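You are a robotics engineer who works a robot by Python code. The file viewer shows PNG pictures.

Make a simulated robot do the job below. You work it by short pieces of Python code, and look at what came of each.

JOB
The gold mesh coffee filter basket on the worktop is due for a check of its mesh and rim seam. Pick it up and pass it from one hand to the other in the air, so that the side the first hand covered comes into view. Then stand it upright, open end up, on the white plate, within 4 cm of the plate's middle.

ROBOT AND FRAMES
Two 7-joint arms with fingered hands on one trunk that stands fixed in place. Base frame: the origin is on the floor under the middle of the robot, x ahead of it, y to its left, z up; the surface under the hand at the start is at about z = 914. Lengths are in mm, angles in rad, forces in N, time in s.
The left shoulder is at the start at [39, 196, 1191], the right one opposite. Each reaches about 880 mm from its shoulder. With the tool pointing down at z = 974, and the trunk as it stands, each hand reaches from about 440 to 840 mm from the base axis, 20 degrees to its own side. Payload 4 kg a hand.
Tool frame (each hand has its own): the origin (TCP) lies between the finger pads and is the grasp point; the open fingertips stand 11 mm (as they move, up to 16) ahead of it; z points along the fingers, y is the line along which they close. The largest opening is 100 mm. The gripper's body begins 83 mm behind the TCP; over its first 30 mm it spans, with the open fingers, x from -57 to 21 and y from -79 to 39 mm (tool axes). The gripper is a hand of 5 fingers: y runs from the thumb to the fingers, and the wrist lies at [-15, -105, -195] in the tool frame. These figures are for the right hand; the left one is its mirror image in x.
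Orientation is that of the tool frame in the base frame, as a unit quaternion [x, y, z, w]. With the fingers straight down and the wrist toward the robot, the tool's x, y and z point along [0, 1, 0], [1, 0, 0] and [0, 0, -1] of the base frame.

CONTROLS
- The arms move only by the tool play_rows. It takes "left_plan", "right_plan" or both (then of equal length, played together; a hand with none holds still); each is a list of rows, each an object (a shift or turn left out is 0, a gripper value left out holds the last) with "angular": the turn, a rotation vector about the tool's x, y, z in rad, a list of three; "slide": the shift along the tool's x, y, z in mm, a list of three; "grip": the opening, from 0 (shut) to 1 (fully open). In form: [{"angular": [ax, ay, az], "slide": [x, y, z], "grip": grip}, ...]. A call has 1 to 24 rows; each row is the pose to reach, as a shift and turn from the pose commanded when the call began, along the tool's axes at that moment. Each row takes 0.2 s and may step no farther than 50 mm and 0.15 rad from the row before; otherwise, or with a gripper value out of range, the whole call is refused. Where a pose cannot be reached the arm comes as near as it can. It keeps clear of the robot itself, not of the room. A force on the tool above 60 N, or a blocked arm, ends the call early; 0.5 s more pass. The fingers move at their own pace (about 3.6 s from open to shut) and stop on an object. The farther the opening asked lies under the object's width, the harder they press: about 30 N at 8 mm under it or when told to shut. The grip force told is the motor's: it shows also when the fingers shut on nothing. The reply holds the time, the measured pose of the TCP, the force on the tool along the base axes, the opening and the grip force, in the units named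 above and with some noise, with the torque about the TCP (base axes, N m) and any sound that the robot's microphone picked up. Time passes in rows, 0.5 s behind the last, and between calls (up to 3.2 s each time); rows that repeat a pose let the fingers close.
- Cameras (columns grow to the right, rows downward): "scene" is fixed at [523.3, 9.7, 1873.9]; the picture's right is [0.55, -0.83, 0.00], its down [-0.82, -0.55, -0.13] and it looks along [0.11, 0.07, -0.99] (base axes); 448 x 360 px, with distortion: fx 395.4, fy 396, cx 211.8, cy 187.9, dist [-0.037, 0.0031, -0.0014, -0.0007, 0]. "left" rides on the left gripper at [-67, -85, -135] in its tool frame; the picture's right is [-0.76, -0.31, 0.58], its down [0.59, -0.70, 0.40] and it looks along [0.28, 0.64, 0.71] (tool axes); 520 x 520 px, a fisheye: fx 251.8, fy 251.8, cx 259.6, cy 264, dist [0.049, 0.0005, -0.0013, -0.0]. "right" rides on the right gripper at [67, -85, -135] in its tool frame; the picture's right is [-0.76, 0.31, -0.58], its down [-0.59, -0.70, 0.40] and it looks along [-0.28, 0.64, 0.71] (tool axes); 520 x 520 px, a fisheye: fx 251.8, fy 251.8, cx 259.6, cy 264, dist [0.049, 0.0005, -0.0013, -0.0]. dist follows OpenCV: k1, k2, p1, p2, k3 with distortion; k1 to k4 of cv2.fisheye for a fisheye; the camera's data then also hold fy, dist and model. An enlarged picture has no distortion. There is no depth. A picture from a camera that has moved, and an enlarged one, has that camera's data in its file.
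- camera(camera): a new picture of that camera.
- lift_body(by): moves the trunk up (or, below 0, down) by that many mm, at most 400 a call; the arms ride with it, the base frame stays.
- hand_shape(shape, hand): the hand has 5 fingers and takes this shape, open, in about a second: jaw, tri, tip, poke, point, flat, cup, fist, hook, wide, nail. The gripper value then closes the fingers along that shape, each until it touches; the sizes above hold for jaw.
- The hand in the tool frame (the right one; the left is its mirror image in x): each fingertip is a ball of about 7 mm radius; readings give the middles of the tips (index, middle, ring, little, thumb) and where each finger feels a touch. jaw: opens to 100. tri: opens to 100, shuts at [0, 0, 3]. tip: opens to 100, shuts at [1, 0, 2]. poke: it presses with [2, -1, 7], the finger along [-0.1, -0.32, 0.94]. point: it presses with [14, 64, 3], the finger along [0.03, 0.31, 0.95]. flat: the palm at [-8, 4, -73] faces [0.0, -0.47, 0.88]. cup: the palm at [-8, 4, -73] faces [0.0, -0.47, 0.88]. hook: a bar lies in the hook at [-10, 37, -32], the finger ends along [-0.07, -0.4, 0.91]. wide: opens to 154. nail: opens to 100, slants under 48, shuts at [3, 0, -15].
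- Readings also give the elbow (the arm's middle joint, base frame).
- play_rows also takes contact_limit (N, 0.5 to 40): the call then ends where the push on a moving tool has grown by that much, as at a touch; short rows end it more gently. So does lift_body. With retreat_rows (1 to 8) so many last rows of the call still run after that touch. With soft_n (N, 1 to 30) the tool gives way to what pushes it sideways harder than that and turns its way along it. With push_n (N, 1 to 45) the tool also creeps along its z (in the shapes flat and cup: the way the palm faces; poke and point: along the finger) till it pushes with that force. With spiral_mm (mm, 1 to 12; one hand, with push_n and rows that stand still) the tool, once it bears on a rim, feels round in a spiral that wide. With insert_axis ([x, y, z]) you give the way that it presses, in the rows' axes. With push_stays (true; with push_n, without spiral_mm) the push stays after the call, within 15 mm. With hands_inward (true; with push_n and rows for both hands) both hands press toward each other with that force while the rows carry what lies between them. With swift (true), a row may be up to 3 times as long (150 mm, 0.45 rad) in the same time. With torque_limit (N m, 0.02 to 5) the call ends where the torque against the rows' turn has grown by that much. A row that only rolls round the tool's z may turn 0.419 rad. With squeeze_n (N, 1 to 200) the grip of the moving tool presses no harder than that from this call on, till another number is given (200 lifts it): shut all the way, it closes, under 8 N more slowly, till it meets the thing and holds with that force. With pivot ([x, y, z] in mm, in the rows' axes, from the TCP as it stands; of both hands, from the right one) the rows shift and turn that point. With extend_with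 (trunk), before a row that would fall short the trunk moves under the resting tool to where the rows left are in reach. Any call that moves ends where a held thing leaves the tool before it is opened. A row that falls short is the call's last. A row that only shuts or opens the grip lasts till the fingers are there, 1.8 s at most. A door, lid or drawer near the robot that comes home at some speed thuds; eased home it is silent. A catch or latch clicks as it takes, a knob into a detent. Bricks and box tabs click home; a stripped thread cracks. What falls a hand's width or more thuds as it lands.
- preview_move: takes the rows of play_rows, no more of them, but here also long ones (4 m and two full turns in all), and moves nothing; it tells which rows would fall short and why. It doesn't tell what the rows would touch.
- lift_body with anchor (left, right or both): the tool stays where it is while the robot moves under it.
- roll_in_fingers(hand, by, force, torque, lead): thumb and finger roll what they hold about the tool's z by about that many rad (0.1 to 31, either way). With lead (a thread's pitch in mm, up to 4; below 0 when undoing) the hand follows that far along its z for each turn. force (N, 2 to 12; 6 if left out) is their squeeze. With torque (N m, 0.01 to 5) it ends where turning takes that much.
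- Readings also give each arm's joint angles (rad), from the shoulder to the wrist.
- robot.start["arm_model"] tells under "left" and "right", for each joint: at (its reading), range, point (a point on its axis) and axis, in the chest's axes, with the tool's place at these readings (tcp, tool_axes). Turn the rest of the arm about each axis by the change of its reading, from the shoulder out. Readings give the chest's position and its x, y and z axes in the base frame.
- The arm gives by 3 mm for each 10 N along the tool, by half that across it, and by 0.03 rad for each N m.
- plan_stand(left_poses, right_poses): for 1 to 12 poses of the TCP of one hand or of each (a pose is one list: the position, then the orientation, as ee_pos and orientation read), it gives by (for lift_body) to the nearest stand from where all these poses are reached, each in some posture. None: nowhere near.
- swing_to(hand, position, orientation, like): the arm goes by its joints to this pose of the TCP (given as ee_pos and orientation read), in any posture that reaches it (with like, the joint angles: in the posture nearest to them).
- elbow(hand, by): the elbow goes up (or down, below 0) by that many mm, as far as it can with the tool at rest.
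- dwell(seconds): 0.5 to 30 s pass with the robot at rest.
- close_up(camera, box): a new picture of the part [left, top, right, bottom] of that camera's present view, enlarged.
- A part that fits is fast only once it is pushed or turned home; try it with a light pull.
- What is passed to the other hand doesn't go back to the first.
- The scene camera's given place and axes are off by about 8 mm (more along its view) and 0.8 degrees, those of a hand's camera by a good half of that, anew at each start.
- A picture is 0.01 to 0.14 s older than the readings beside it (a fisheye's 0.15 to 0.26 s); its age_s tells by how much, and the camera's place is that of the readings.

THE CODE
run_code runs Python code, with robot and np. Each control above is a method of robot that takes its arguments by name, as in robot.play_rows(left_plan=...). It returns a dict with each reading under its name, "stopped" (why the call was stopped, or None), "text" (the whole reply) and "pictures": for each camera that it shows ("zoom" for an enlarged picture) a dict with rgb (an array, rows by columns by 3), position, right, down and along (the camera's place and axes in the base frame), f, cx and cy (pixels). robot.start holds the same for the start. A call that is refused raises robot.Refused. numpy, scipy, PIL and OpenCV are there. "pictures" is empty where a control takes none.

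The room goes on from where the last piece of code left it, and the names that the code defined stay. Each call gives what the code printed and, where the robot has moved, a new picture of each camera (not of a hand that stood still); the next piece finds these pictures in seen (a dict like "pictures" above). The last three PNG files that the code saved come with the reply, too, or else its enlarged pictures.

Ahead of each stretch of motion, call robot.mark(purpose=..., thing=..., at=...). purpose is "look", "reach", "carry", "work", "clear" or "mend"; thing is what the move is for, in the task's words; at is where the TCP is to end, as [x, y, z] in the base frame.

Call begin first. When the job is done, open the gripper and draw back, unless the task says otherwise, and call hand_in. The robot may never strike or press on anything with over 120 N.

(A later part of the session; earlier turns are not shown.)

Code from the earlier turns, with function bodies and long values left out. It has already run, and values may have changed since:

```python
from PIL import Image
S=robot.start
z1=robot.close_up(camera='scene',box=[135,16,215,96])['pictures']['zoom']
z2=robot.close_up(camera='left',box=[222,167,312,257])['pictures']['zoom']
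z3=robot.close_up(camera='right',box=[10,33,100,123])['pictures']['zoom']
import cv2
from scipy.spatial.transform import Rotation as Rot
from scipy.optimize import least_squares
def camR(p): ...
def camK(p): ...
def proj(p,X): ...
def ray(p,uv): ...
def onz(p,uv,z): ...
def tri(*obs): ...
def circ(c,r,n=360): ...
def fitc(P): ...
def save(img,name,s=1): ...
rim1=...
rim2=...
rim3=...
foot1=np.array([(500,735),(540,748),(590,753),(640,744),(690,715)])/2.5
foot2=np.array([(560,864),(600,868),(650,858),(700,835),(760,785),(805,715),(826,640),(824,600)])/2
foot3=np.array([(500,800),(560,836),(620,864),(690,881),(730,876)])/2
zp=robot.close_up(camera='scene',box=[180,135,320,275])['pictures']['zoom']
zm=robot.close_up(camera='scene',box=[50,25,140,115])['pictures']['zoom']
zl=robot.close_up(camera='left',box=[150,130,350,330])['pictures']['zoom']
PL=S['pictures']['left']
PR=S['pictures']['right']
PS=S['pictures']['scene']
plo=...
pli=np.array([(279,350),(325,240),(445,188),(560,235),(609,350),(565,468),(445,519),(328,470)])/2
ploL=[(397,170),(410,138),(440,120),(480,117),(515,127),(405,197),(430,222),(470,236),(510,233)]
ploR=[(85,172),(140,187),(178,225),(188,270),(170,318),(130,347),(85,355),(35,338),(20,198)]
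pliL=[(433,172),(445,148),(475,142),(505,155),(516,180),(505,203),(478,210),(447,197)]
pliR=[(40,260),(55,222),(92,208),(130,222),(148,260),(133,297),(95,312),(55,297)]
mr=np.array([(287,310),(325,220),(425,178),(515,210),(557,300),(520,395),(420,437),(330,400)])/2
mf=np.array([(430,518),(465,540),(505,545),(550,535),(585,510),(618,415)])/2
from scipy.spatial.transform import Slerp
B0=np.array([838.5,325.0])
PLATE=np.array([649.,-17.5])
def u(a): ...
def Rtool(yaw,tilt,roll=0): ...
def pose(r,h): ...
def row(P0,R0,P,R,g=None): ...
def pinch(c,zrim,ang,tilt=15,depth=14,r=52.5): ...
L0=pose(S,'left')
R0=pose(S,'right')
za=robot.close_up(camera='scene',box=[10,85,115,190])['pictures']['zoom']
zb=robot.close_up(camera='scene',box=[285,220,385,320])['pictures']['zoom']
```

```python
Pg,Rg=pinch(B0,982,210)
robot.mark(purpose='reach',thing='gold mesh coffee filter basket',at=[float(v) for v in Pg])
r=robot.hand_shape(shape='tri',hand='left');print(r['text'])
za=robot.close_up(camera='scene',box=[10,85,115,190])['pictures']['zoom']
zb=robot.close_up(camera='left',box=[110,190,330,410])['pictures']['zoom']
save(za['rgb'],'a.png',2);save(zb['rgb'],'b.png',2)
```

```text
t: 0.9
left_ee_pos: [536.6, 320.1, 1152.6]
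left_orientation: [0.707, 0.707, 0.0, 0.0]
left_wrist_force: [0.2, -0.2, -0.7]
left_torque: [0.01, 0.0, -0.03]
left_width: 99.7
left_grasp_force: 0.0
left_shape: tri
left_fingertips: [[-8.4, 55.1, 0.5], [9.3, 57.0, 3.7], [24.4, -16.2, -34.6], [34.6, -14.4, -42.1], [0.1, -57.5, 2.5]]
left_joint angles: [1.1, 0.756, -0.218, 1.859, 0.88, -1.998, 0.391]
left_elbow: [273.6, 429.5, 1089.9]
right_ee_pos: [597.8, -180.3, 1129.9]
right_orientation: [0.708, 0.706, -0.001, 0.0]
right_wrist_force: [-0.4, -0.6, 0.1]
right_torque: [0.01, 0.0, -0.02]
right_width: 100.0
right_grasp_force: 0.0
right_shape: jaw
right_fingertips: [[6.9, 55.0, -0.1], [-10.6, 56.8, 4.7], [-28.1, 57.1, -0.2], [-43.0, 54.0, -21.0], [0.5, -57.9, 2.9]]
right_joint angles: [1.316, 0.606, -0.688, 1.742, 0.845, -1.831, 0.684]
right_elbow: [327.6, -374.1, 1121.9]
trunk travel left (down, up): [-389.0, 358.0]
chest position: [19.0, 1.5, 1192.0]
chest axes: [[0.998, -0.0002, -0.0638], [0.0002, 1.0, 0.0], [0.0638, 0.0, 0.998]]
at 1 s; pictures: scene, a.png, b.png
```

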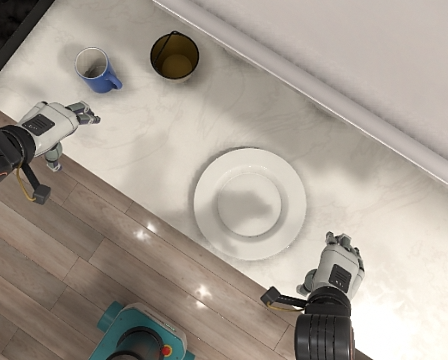

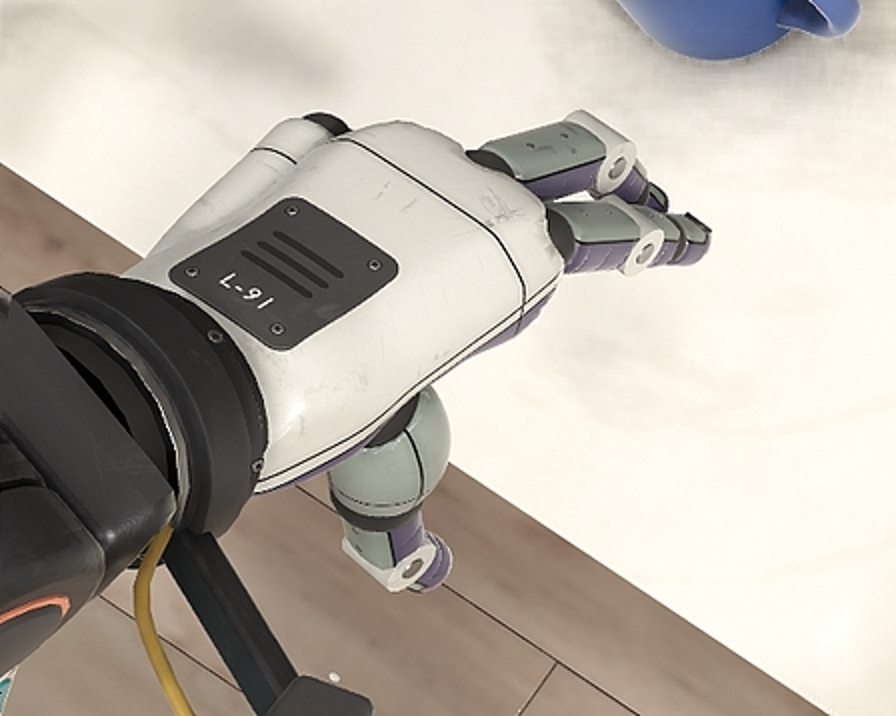

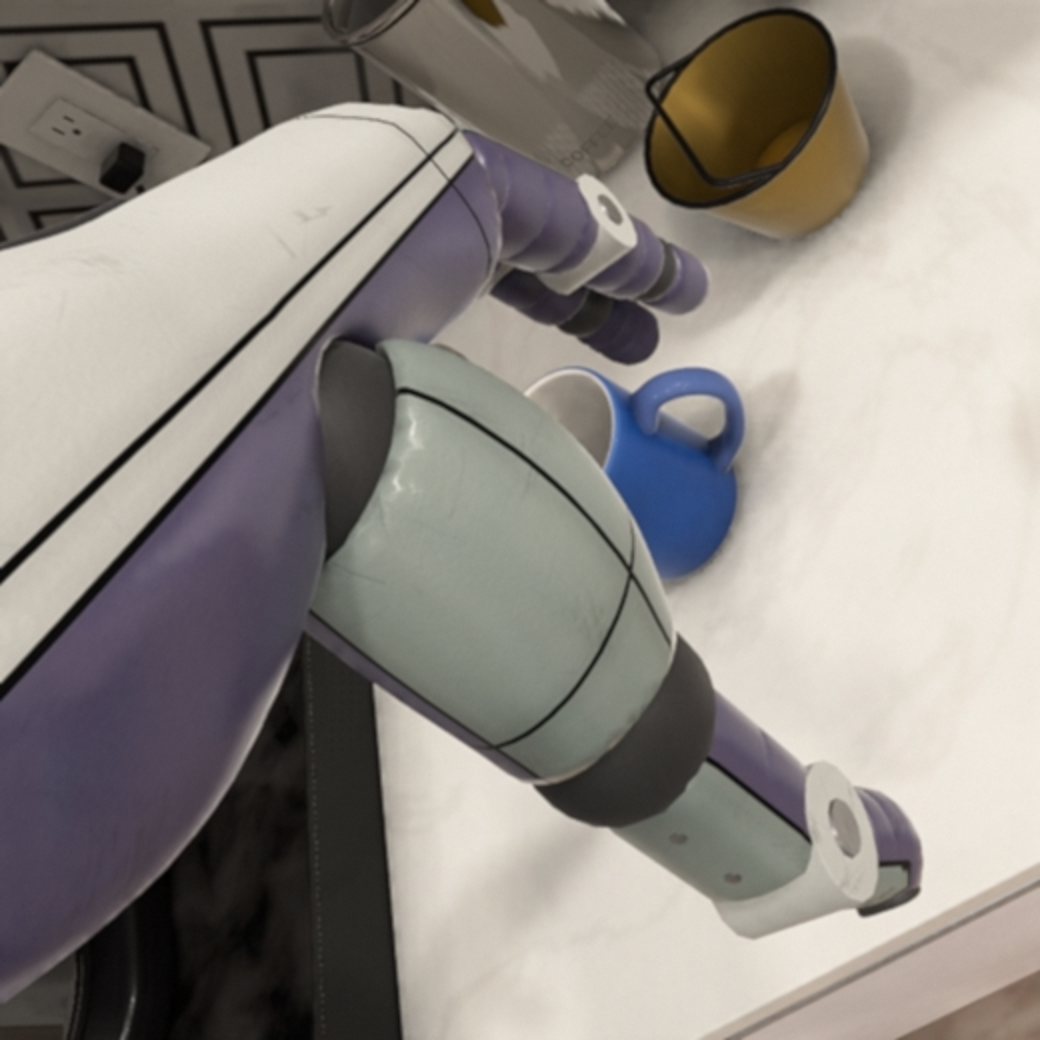

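```python
cmd={'left':pose(r,'left'),'right':pose(r,'right')}
def ease(n):
    t=np.arange(1,n+1)/n; return 0.5-0.5*np.cos(np.pi*t)
def bez(Ps,s):
    Ps=[np.array(p,float) for p in Ps]
    while len(Ps)>1: Ps=[a*(1-s)+b*s for a,b in zip(Ps,Ps[1:])]
    return Ps[0]
def path(h,P,R,n,g=None,via=(),rs=None,g0=None):
    P0,Q0=cmd[h]; sl=Slerp([0,1],Rot.concatenate([Q0,R])); out=[]
    for i,s in enumerate(ease(n)):
        gg=g if (g0 is None or g is None) else g0+(g-g0)*(i+1)/n
        out.append(row(P0,Q0,bez([P0,*via,P],s),sl(float(np.clip(rs(s) if rs else s,0,1))),gg))
    return out
def steps(rows):
    a=np.array([[0,0,0]]+[x['slide'] for x in rows]); b=Rot.from_rotvec([[0,0,0]]+[x['angular'] for x in rows])
    return np.linalg.norm(np.diff(a,axis=0),axis=1).max(),(b[:-1].inv()*b[1:]).magnitude().max()
Pg,Rg=pinch(B0,983,211,tilt=15,depth=12,r=53.5)
Ppre=Pg+Rg.apply([0,0,-55])
rows=path('left',Ppre,Rg,13,g=0.36,g0=1.0,via=[Ppre+Rg.apply([0,0,-70])]);print(steps(rows),Pg,Ppre)
print(robot.preview_move(left_plan=rows)['text'])
r=robot.play_rows(left_plan=rows);print(r['text']);cmd['left']=(Ppre,Rg)
```

```text
(np.float64(39.277377487611105), np.float64(0.07228123190379025)) [792.642 297.445 971.   ] [ 780.44   290.114 1024.126]
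every row is in reach
left fingertips at the last pose, as now bent (base frame): [[829.0, 311.0, 1039.0], [823.0, 327.0, 1036.0], [746.0, 299.0, 1054.0], [741.0, 308.0, 1062.0], [732.0, 262.0, 1007.0]]
t: 4.7
left_ee_pos: [780.0, 289.8, 1025.1]
left_orientation: [0.489, 0.863, 0.113, 0.063]
left_wrist_force: [0.6, 0.4, 0.0]
left_torque: [-0.03, -0.01, -0.03]
left_width: 33.8
left_grasp_force: 0.2
left_shape: tri
left_fingertips: [[-8.9, 24.4, 4.4], [9.8, 24.8, 3.6], [23.8, -16.5, -40.7], [32.7, -16.4, -49.1], [0.6, -24.8, 3.1]]
left_joint angles: [1.255, 0.387, -0.702, 1.037, 0.175, -1.332, 0.846]
left_elbow: [349.0, 309.6, 1092.1]
right_ee_pos: [597.5, -180.0, 1129.8]
right_orientation: [0.708, 0.706, -0.001, 0.0]
right_wrist_force: [-0.5, 0.2, -0.2]
right_torque: [0.0, -0.01, 0.01]
right_width: 100.0
right_grasp_force: 0.0
right_shape: jaw
right_fingertips: [[6.9, 55.0, -0.1], [-10.6, 56.8, 4.7], [-28.1, 57.1, -0.2], [-43.0, 54.0, -21.0], [0.5, -57.9, 2.9]]
right_joint angles: [1.314, 0.606, -0.688, 1.744, 0.845, -1.831, 0.684]
right_elbow: [327.6, -374.1, 1121.9]
left joints allow a turn about the tool's z of: [1.396, -0.698]
trunk travel left (down, up): [-389.0, 358.0]
chest position: [19.0, 1.5, 1192.2]
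chest axes: [[0.998, -0.0002, -0.0637], [0.0002, 1.0, 0.0], [0.0637, 0.0, 0.998]]
at 5 s; pictures: scene, left
```

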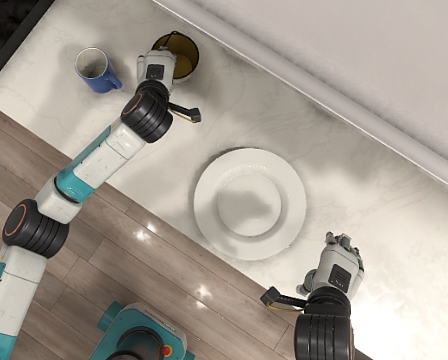

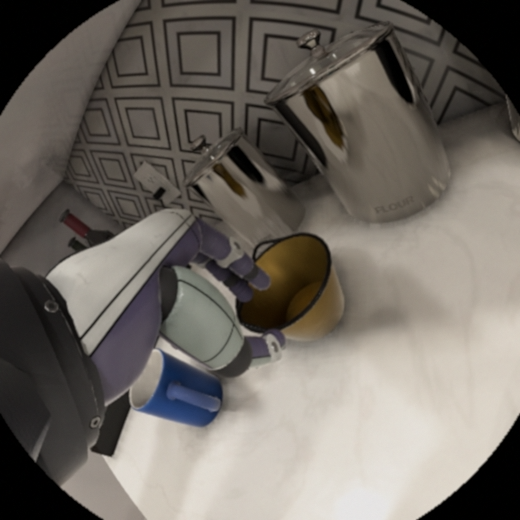

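```python
def overlay(p,curves=(),pts=(),s=2):
    im=np.array(Image.fromarray(p['rgb']).resize((p['rgb'].shape[1]*s,p['rgb'].shape[0]*s),Image.BICUBIC))
    for c in curves:
        for q in proj(p,c): 
            if np.all(np.abs(q)<5000): cv2.circle(im,tuple(int(v) for v in (q+.5)*s),1,(0,255,0),-1)
    if len(pts):
        for q in proj(p,pts): cv2.circle(im,tuple(int(v) for v in (q+.5)*s),4,(255,0,0),-1)
    return im
def tips(r,h):
    P,R=pose(r,h); return P+R.apply(np.array(r[h+'_fingertips']))
def rect(p,target,f,size=700,up=(0,0,1)):
    a=np.array(target,float)-p['position'];a/=np.linalg.norm(a)
    rt=np.cross(a,up);rt/=np.linalg.norm(rt);dn=np.cross(a,rt)
    q={'position':p['position'],'right':rt,'down':dn,'along':a,'f':f,'cx':size/2,'cy':size/2}
    H=camK(q)@camR(q).T@camR(p)@np.linalg.inv(camK(p))
    q['rgb']=cv2.warpPerspective(p['rgb'],H,(size,size),flags=cv2.INTER_CUBIC);return q
za=robot.close_up(camera='left',box=[200,210,360,370])['pictures']['zoom']
pr=robot.camera(camera='right')['pictures']['right']
c=proj(pr,Ppre)[0];print(c)
zb=robot.close_up(camera='right',box=[0,10,110,120])['pictures']['zoom']
cur=[circ([*B0,981],56.6,120),circ([*B0,914],39,90)]
save(overlay(za,cur,tips(r,'left')),'a.png');save(overlay(rect(zb,Ppre+[10,0,-10],1300,520),cur,tips(r,'left')),'b.png')
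```

```text
[37.042 58.951]
at 5 s; pictures: a.png, b.png
```

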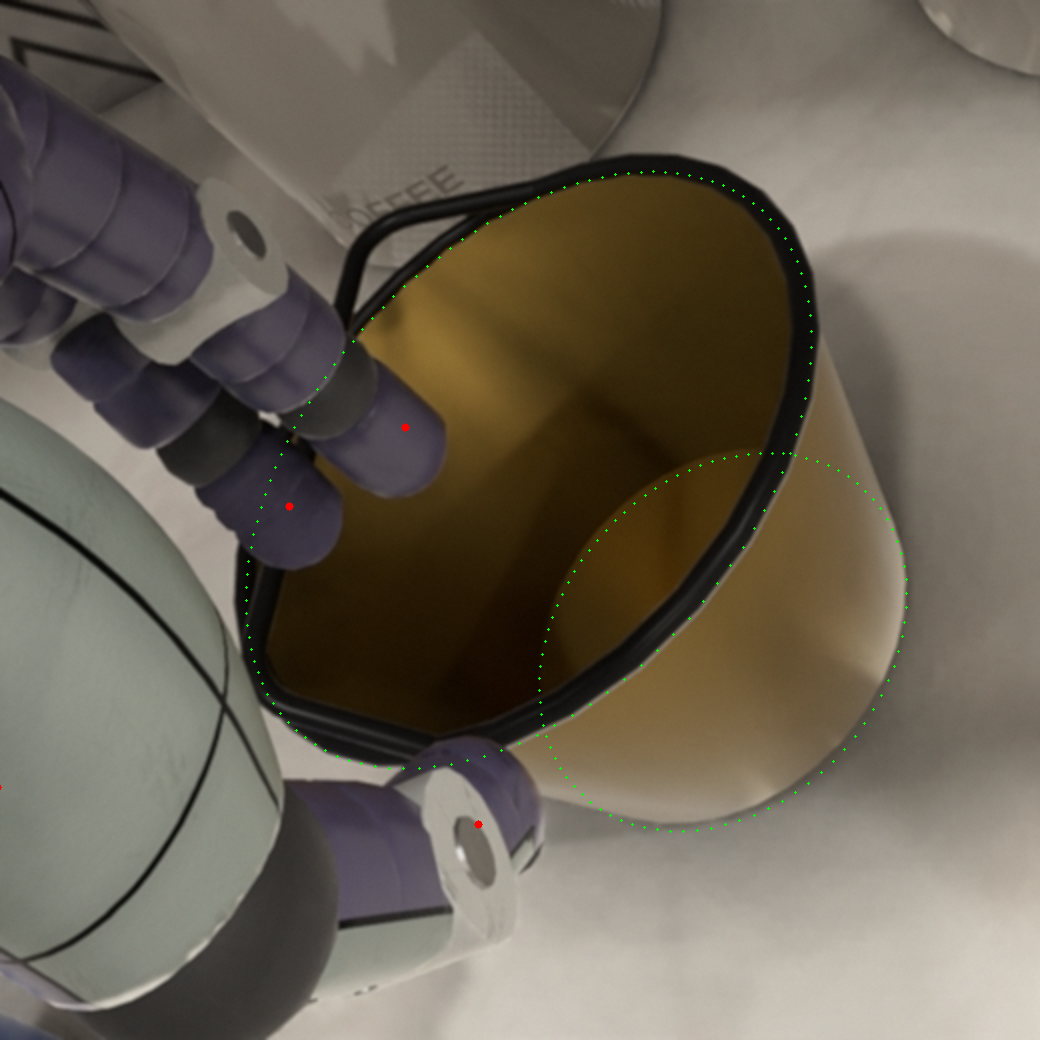

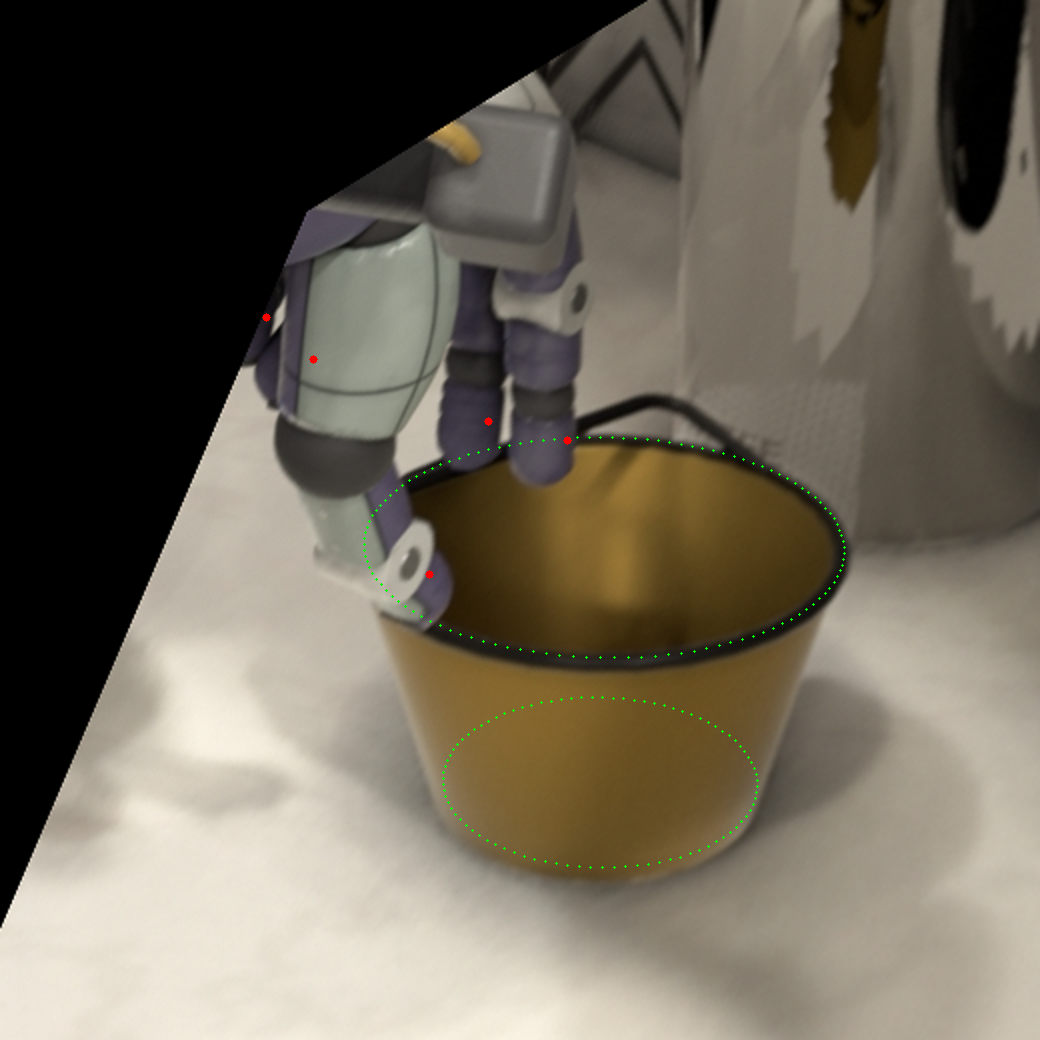

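```python
B0=np.array([840.3,324.8])
Pg,Rg=pinch(B0,983,211,tilt=15,depth=15,r=52.5)
robot.mark(purpose='reach',thing='gold mesh coffee filter basket',at=[float(v) for v in Pg])
rows=path('left',Pg,Rg,7)
r=robot.play_rows(left_plan=rows,contact_limit=3);print(r['text']);cmd['left']=(Pg,Rg)
if r['stopped'] is None:
    r=robot.play_rows(left_plan=[{'grip':0},{'grip':0}],squeeze_n=15);print(r['text'])
za=robot.close_up(camera='left',box=[200,190,380,370])['pictures']['zoom']
zb=robot.close_up(camera='right',box=[0,10,110,120])['pictures']['zoom']
cur=[circ([*B0,981],56.6,120),circ([*B0,914],39,90)]
save(overlay(za,cur,tips(r,'left')),'a.png');save(overlay(rect(zb,Ppre+[10,0,-30],1300,520),cur,tips(r,'left')),'b.png')
```

```text
t: 7.5
left_ee_pos: [794.2, 296.7, 968.6]
left_orientation: [0.489, 0.863, 0.113, 0.062]
left_wrist_force: [0.2, 0.6, 0.3]
left_torque: [0.0, -0.02, 0.01]
left_width: 34.1
left_grasp_force: 0.1
left_shape: tri
left_fingertips: [[-8.9, 24.4, 4.4], [9.8, 24.8, 3.6], [23.8, -16.5, -40.7], [32.7, -16.4, -49.1], [0.6, -24.8, 3.1]]
left_joint angles: [1.216, 0.349, -0.709, 0.89, 0.134, -1.178, 0.871]
left_elbow: [349.3, 293.4, 1080.1]
right_ee_pos: [597.6, -180.1, 1129.7]
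right_orientation: [0.708, 0.706, -0.001, 0.0]
right_wrist_force: [-0.7, 0.0, 0.3]
right_torque: [0.01, -0.02, 0.01]
right_width: 100.0
right_grasp_force: 0.0
right_shape: jaw
right_fingertips: [[6.9, 55.0, -0.1], [-10.6, 56.8, 4.7], [-28.1, 57.1, -0.2], [-43.0, 54.0, -21.0], [0.5, -57.9, 2.9]]
right_joint angles: [1.314, 0.606, -0.688, 1.744, 0.845, -1.831, 0.684]
right_elbow: [327.6, -374.1, 1121.9]
left joints allow a turn about the tool's z of: [1.222, -0.524]
trunk travel left (down, up): [-389.0, 358.0]
chest position: [19.2, 1.5, 1192.2]
chest axes: [[0.998, -0.0002, -0.0639], [0.0002, 1.0, 0.0], [0.0639, 0.0, 0.998]]
t: 10.0
left_ee_pos: [794.1, 296.5, 969.1]
left_orientation: [0.489, 0.863, 0.113, 0.062]
left_wrist_force: [-1.0, 0.0, -0.1]
left_mean force: [0.23, 0.01, -0.04]
left_torque: [0.04, 0.0, 0.01]
left_width: 0.0
left_grasp_force: 15.2
left_shape: tri
left_fingertips: [[-8.9, 6.3, 1.7], [7.0, 6.1, 3.9], [22.7, -19.2, -48.3], [31.0, -17.5, -58.8], [-0.5, -7.7, 2.8]]
left_touch: [[-9.8, 2.0, 1.8], [8.2, 1.8, 3.3], -, -, [-0.7, -2.3, 2.6]]
left_joint angles: [1.216, 0.349, -0.709, 0.892, 0.134, -1.178, 0.871]
left_elbow: [349.3, 293.4, 1080.1]
right_ee_pos: [597.6, -180.1, 1129.7]
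right_orientation: [0.708, 0.706, -0.001, 0.0]
right_wrist_force: [-0.4, -0.5, 0.4]
right_mean force: [0.06, 0.09, -0.07]
right_torque: [-0.01, 0.01, 0.03]
right_width: 100.0
right_grasp_force: 0.2
right_shape: jaw
right_fingertips: [[6.9, 55.0, -0.1], [-10.6, 56.8, 4.7], [-28.1, 57.1, -0.2], [-43.0, 54.0, -21.0], [0.5, -57.9, 2.9]]
right_joint angles: [1.314, 0.606, -0.688, 1.744, 0.845, -1.831, 0.684]
right_elbow: [327.6, -374.1, 1121.9]
left joints allow a turn about the tool's z of: [1.222, -0.524]
trunk travel left (down, up): [-389.0, 358.0]
chest position: [19.1, 1.5, 1192.2]
chest axes: [[0.998, -0.0002, -0.0638], [0.0002, 1.0, 0.0], [0.0638, 0.0, 0.998]]
at 10 s; pictures: scene, left, a.png, b.png
```

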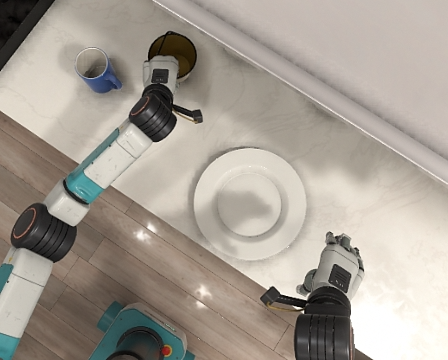

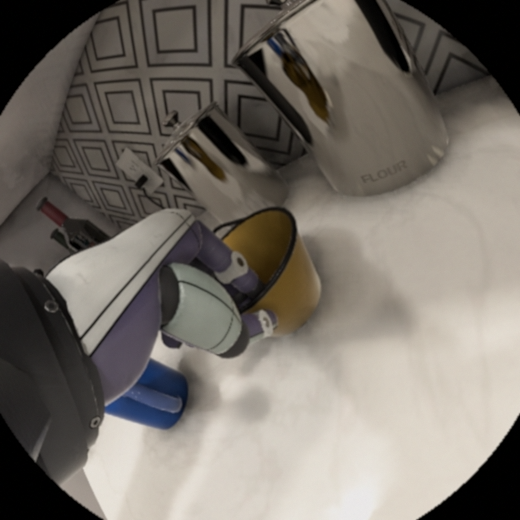

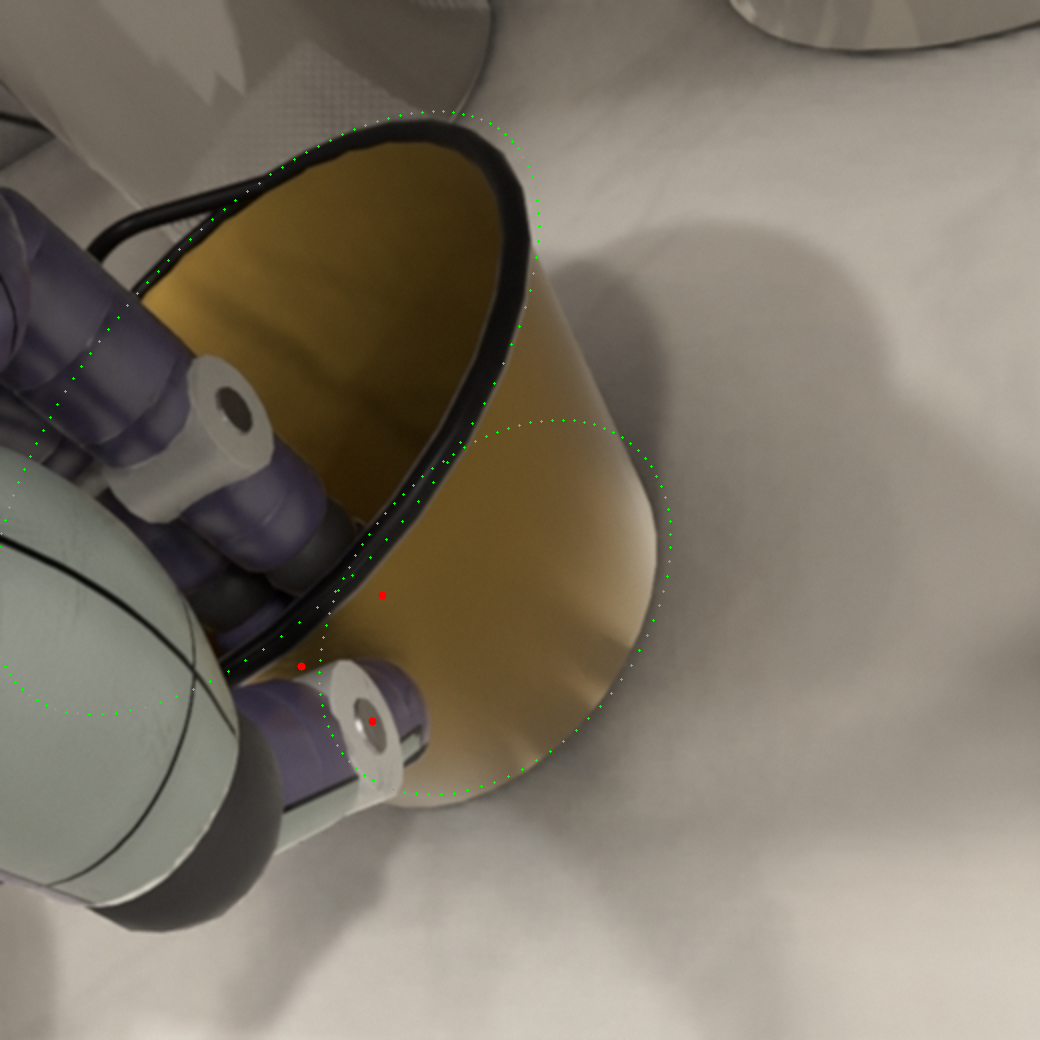

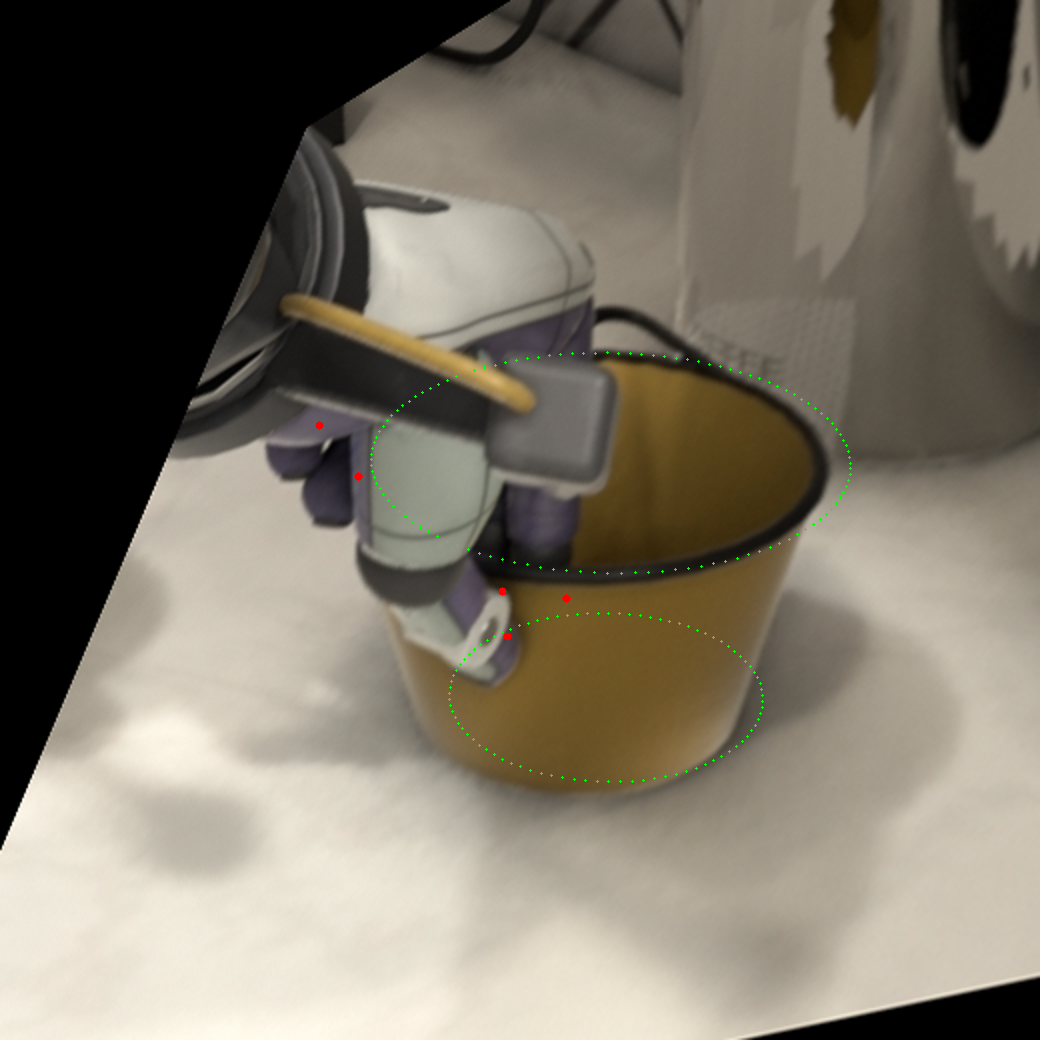

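```python
zg=za
Pl=Pg+np.array([-12,-12,60.])
robot.mark(purpose='carry',thing='gold mesh coffee filter basket',at=[float(v) for v in Pl])
rows=path('left',Pl,Rg,6,via=[Pg+[0,0,40]])
r=robot.play_rows(left_plan=rows);cmd['left']=(Pl,Rg)
def brief(r):
    print('stopped',r['stopped'])
    print('\n'.join(l for l in r['text'].split('\n') if not any(k in l for k in ('chest','trunk travel'))))
brief(r)
za=robot.close_up(camera='left',box=[200,190,380,370])['pictures']['zoom']
zb=robot.close_up(camera='right',box=[0,10,110,120])['pictures']['zoom']
zc=robot.close_up(camera='scene',box=[130,10,220,100])['pictures']['zoom']
save(overlay(za),'a.png');save(overlay(rect(zb,Pl+[30,20,0],1300,520)),'b.png');save(overlay(zc),'c.png')
```

```text
stopped None
t: 11.7
left_ee_pos: [782.7, 286.1, 1028.1]
left_orientation: [0.489, 0.863, 0.113, 0.063]
left_wrist_force: [0.2, 0.0, -0.2]
left_torque: [0.02, 0.02, 0.02]
left_width: 0.0
left_grasp_force: 15.7
left_shape: tri
left_fingertips: [[-8.1, 6.2, 2.2], [7.7, 4.7, 3.7], [23.1, -20.1, -54.2], [31.9, -17.1, -62.8], [-0.5, -7.7, 2.8]]
left_touch: [[-9.9, 3.2, 2.1], [8.3, 1.1, 4.7], -, -, [-1.3, -2.2, 3.2]]
left_joint angles: [1.272, 0.379, -0.716, 1.019, 0.18, -1.332, 0.85]
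left_elbow: [355.0, 304.3, 1093.4]
right_ee_pos: [597.6, -180.1, 1129.7]
right_orientation: [0.708, 0.706, -0.001, 0.0]
right_wrist_force: [0.4, -0.4, 0.1]
right_torque: [-0.02, -0.01, 0.0]
right_width: 100.0
right_grasp_force: 0.0
right_shape: jaw
right_fingertips: [[6.9, 55.0, -0.1], [-10.6, 56.8, 4.7], [-28.1, 57.1, -0.2], [-43.0, 54.0, -21.0], [0.5, -57.9, 2.9]]
right_joint angles: [1.316, 0.606, -0.686, 1.744, 0.845, -1.833, 0.684]
right_elbow: [324.6, -375.5, 1120.0]
left joints allow a turn about the tool's z of: [1.396, -0.698]
at 12 s; pictures: scene, left, a.png, b.png, c.png
```

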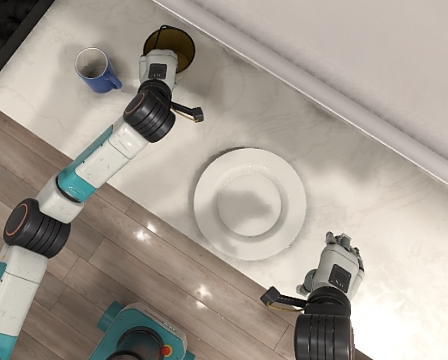

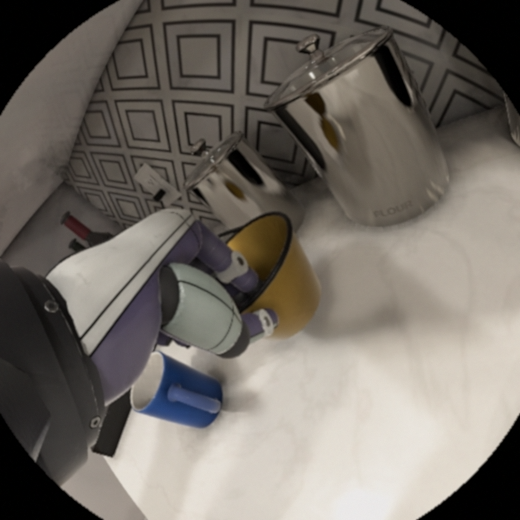

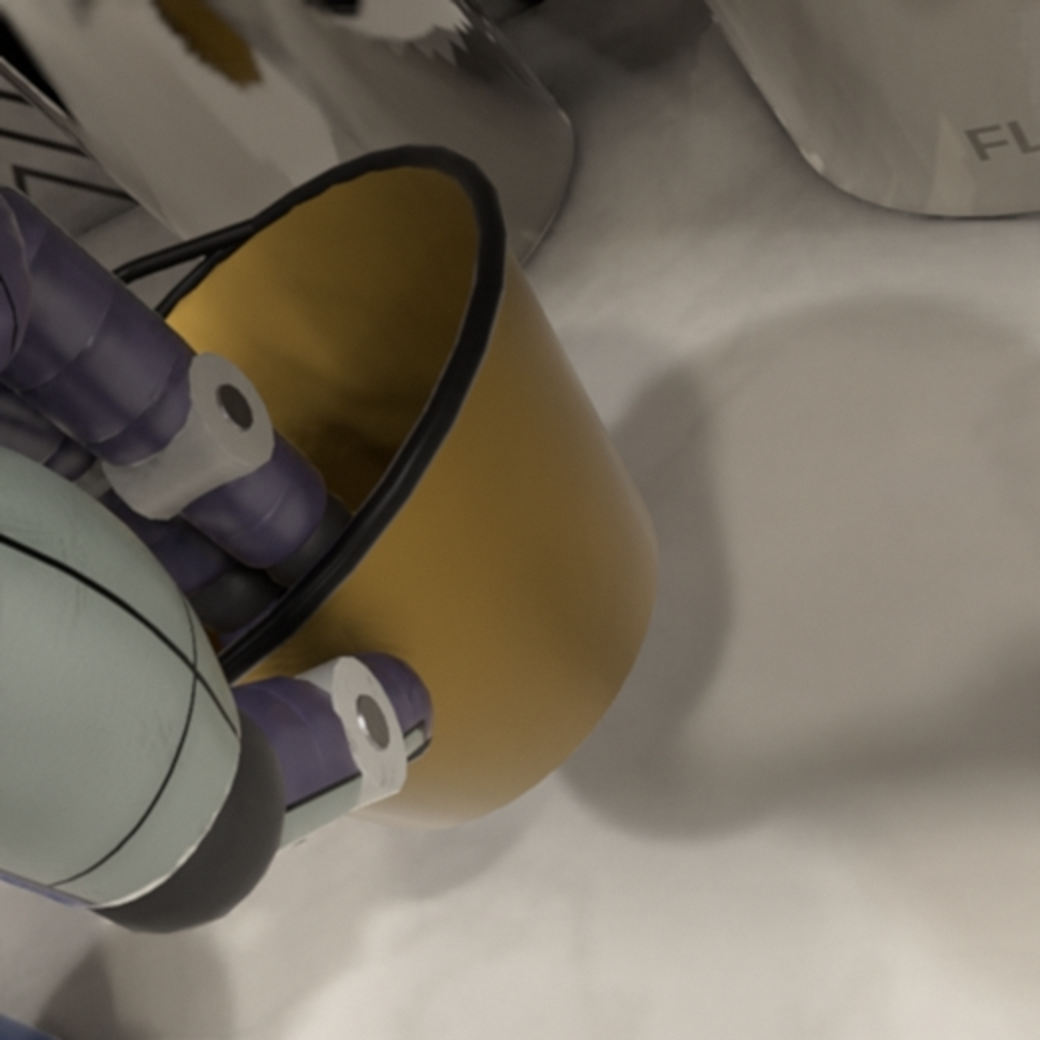

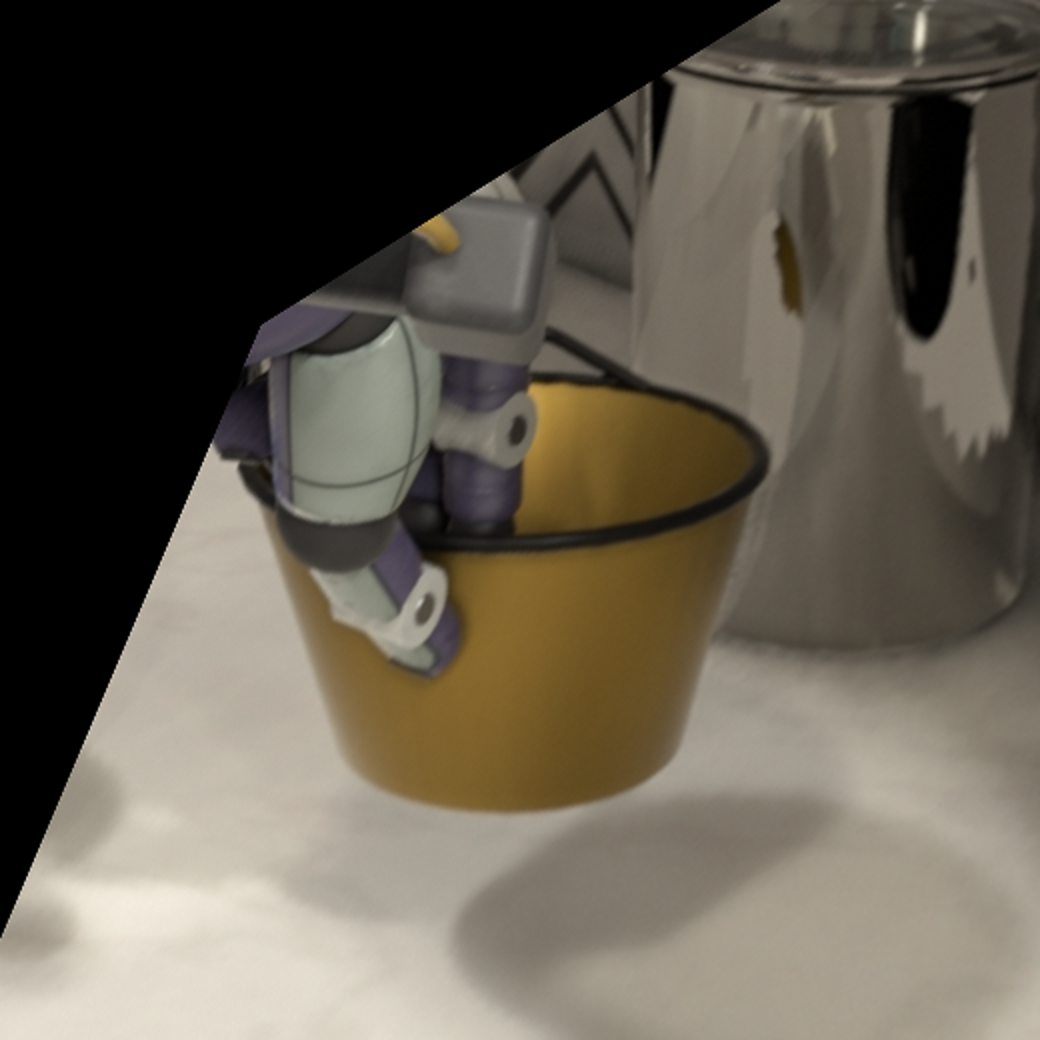

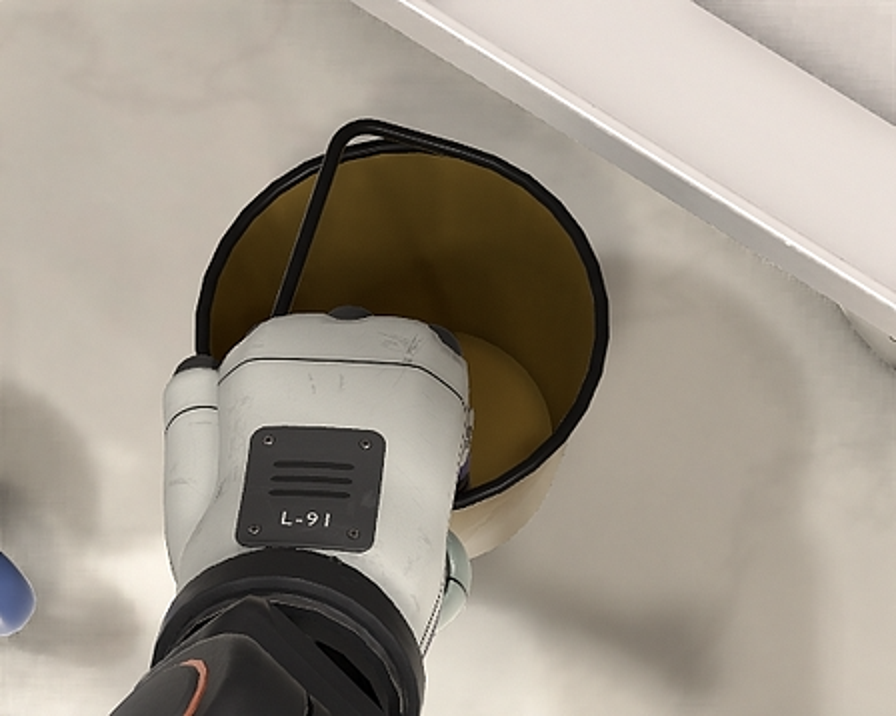

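```python
def raydist_circle(p,uv,C,Rb,rad,z):
    d=Rb.inv().apply(ray(p,uv)); o=Rb.inv().apply(p['position']-C)
    Q=circ([0,0,z],rad,1441)-o
    t=d@Q.T; D=np.sqrt(np.maximum((Q**2).sum(1)[None]-t**2,1e-9)); return D.min(1)
BAILF=np.array([46.5,28.,14.]);BAILN=np.array([-46.5,28.,14.])
def fitb(C0,Rb0,rims,foots=(),bails=()):
    def res(q):
        C=C0+q[:3];Rb=Rot.from_rotvec(q[3:]/50)*Rb0;o=[]
        for p,uv in rims:o+=list(raydist_circle(p,uv,C,Rb,56.6,0))
        for p,uv in foots:o+=list(raydist_circle(p,uv,C,Rb,39,-67))
        for p,uv,X in bails:o+=list(np.cross(C+Rb.apply(X)-p['position'],ray(p,uv)[0]))
        return np.r_[o,q*0.01]
    f=least_squares(res,np.zeros(6),diff_step=None,x_scale=1.0)
    C=C0+f.x[:3];Rb=Rot.from_rotvec(f.x[3:]/50)*Rb0
    ax=Rb.apply([0,0,1]);xx=Rb.apply([1,0,0])
    print('C',C,'axis',ax,'tilt',np.degrees(np.arccos(ax[2])).round(1),'yaw',np.degrees(np.arctan2(xx[1],xx[0])).round(1),'rms',np.sqrt((f.fun[:-6]**2).mean()).round(2))
    return C,Rb
zbr=rect(zb,Pl+[30,20,0],1300,520)
A=lambda l:(np.array(l,float)-.5)/2
rims=[(za,A([(175,295),(290,203),(350,168),(410,155),(460,170),(488,215),(490,280),(465,365),(415,460),(350,550),(290,615),(240,660)])),
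      (zbr,A([(440,542),(520,543),(600,535),(680,519),(740,490),(760,460),(735,422),(680,396),(570,380),(255,485)])),
      (zc,A([(203,340),(215,270),(260,205),(305,170),(400,146),(520,178),(575,232),(600,310),(590,385),(545,455),(480,493)]))]
foots=[(za,A([(657,580),(640,655),(600,725),(540,785),(480,818),(440,827)])),(zbr,A([(365,780),(430,803),(510,812),(590,803),(650,780)]))]
C,Rb=fitb(np.array([822,320,1040.]),Rot.from_euler('z',16,degrees=True),rims,foots,[(zc,A((355,128)),BAILF)])
P,R=pose(r,'left');Cl=R.inv().apply(C-P);Rbl=R.inv()*Rb;print(Cl,Rbl.as_matrix())
q=Rb.inv().apply(P+R.apply([0,0,3])-C);print('pinch in basket',q,np.degrees(np.arctan2(q[1],q[0]))%360,np.hypot(*q[:2]))
y=Rb.inv().apply(R.apply([0,-1,0]));print(np.degrees(np.arctan2(y[1],y[0]))%360)
```

```text
C [ 824.566  324.947 1033.625] axis [0.011 0.076 0.997] tilt 4.4 yaw 16.6 rms 1.46
[11.805 55.424  9.013] [[-0.248  0.967  0.061]
 [ 0.928  0.218  0.303]
 [ 0.279  0.132 -0.951]]
pinch in basket [-50.177 -24.311 -11.77 ] 205.85015804454744 55.75631120296188
193.24642624466742
at 12 s; pictures: none, as the robot has not moved
```

```python
CH=np.array([655.,45.,1085.]);RbH=Rot.from_euler('z',-88,degrees=True)
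RlH=RbH*Rbl.inv();PlH=CH-RlH.apply(Cl)
def rpinch(C,Rb,ang=340,tilt=15,depth=15,r=52.5):
    P,R=pinch((0,0),2,ang,tilt,depth,r);return C+Rb.apply(P),Rb*R
PrH,RrH=rpinch(CH,RbH);PrPre=PrH+RrH.apply([0,-3,-65])
print(PlH,RlH.as_matrix(),PrH,PrPre,RrH.as_matrix(),sep='\n')
lrows=path('left',PlH,RlH,22,via=[[715,215,1080]]);rrows=path('right',PrPre,RrH,22,g=0.34,g0=1.0)
for i,x in enumerate(rrows): x['grip']=float(max(0.34,1-0.66*(i+1)/15))
print(steps(lrows),steps(rrows))
print(robot.preview_move(left_plan=lrows,right_plan=rrows)['text'])
PlOut=PlH+RlH.apply([0,0,-60])
Pset=PrH+np.r_[PLATE,920+67]-CH
print(robot.preview_move(left_plan=[row(*cmd['left'],p,RlH) for p in (PlH,PlH,PlOut,PlOut+[-20,130,10])],right_plan=[row(*cmd['right'],p,RrH) for p in (PrPre,PrH,PrH,Pset)])['text'])
```

```text
[ 628.529   95.121 1076.084]
[[ 0.958  0.251  0.141]
 [ 0.281 -0.92  -0.274]
 [ 0.061  0.303 -0.951]]
[ 638.777   -4.93  1072.   ]
[ 632.682  -23.686 1134.009]
[[-0.951  0.298  0.08 ]
 [ 0.309  0.919  0.246]
 [ 0.     0.259 -0.966]]
(np.float64(18.029699230617467), np.float64(0.13013510435335585)) (np.float64(11.421049553082046), np.float64(0.09130869722019559))
every row is in reach
left fingertips at the last pose, as now bent (base frame): [[622.0, 86.0, 1076.0], [637.0, 92.0, 1075.0], [637.0, 136.0, 1124.0], [645.0, 138.0, 1133.0], [625.0, 101.0, 1072.0]]
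right fingertips at the last pose, as now bent (base frame): [[642.0, 28.0, 1148.0], [659.0, 25.0, 1145.0], [675.0, 19.0, 1149.0], [686.0, 6.0, 1168.0], [614.0, -77.0, 1116.0]]
every row is in reach
left fingertips at the last pose, as now bent (base frame): [[593.0, 233.0, 1144.0], [609.0, 239.0, 1142.0], [608.0, 282.0, 1191.0], [617.0, 284.0, 1201.0], [597.0, 247.0, 1139.0]]
right fingertips at the last pose, as now bent (base frame): [[642.0, -16.0, 988.0], [659.0, -18.0, 985.0], [675.0, -24.0, 989.0], [687.0, -38.0, 1008.0], [615.0, -121.0, 956.0]]
at 12 s; pictures: scene
```

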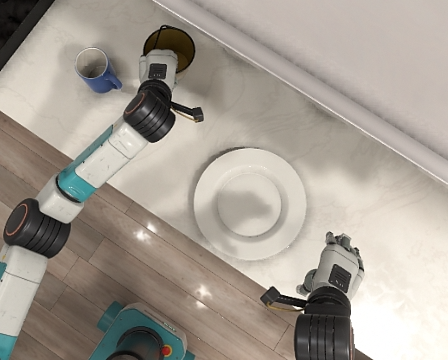

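```python
robot.mark(purpose='carry',thing='gold mesh coffee filter basket',at=[float(v) for v in PlH])
r=robot.hand_shape(shape='tri',hand='right')
r=robot.play_rows(left_plan=lrows,right_plan=rrows);brief(r)
cmd['left']=(PlH,RlH);cmd['right']=(PrPre,RrH)
def zoomat(cam,X,half):
    p=robot.camera(camera=cam)['pictures'][cam];c=proj(p,X)[0];H,W=p['rgb'].shape[:2]
    b=[int(max(0,c[0]-half)),int(max(0,c[1]-half)),int(min(W,c[0]+half)),int(min(H,c[1]+half))]
    return robot.close_up(camera=cam,box=b)['pictures']['zoom']
def model(C,Rb): return [C+Rb.apply(circ([0,0,0],56.6,120)),C+Rb.apply(circ([0,0,-67],39,90)),C+Rb.apply(np.linspace(BAILF,BAILN,30))]
za=robot.close_up(camera='left',box=[200,190,380,370])['pictures']['zoom']
zb=zoomat('right',CH-[0,0,10],90);zc=zoomat('scene',CH,50)
for z,n in ((za,'a'),(zb,'b'),(zc,'c')): save(overlay(z,model(CH,RbH),np.r_[tips(r,'left')[[0,1,4]],tips(r,'right')[[0,1,4]]]),n+'.png')
```

```text
stopped None
t: 17.5
left_ee_pos: [629.2, 95.7, 1077.7]
left_orientation: [0.978, 0.136, 0.053, 0.147]
left_wrist_force: [1.0, 0.9, -0.4]
left_torque: [0.01, 0.0, 0.0]
left_width: 1.9
left_grasp_force: 14.5
left_shape: tri
left_fingertips: [[-9.1, 8.1, 1.8], [9.0, 4.5, 2.2], [23.1, -20.1, -54.2], [31.9, -17.1, -62.8], [-0.3, -7.2, 3.3]]
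left_touch: [[-10.7, 4.5, 1.4], [9.5, -0.1, 3.4], -, -, [-0.4, -1.3, 4.0]]
left_joint angles: [1.178, 0.508, -0.583, 1.356, 1.55, -1.395, -0.735]
left_elbow: [327.8, 348.5, 1078.6]
right_ee_pos: [631.5, -24.3, 1133.4]
right_orientation: [0.154, 0.979, 0.13, 0.019]
right_wrist_force: [0.7, 0.2, -0.8]
right_torque: [-0.02, -0.03, 0.01]
right_width: 33.9
right_grasp_force: 0.0
right_shape: tri
right_fingertips: [[7.8, 23.7, 3.9], [-8.4, 24.0, 3.9], [-23.2, -15.4, -40.4], [-32.7, -15.0, -48.5], [-0.3, -25.2, 2.4]]
right_joint angles: [1.325, 0.318, -0.583, 1.258, 1.428, -1.485, -0.548]
right_elbow: [362.3, -288.7, 1117.5]
left joints allow a turn about the tool's z of: [1.222, -3.84]
right joints allow a turn about the tool's z of: [3.142, -0.873]
at 18 s; pictures: scene, right, left, a.png, b.png, c.png
```

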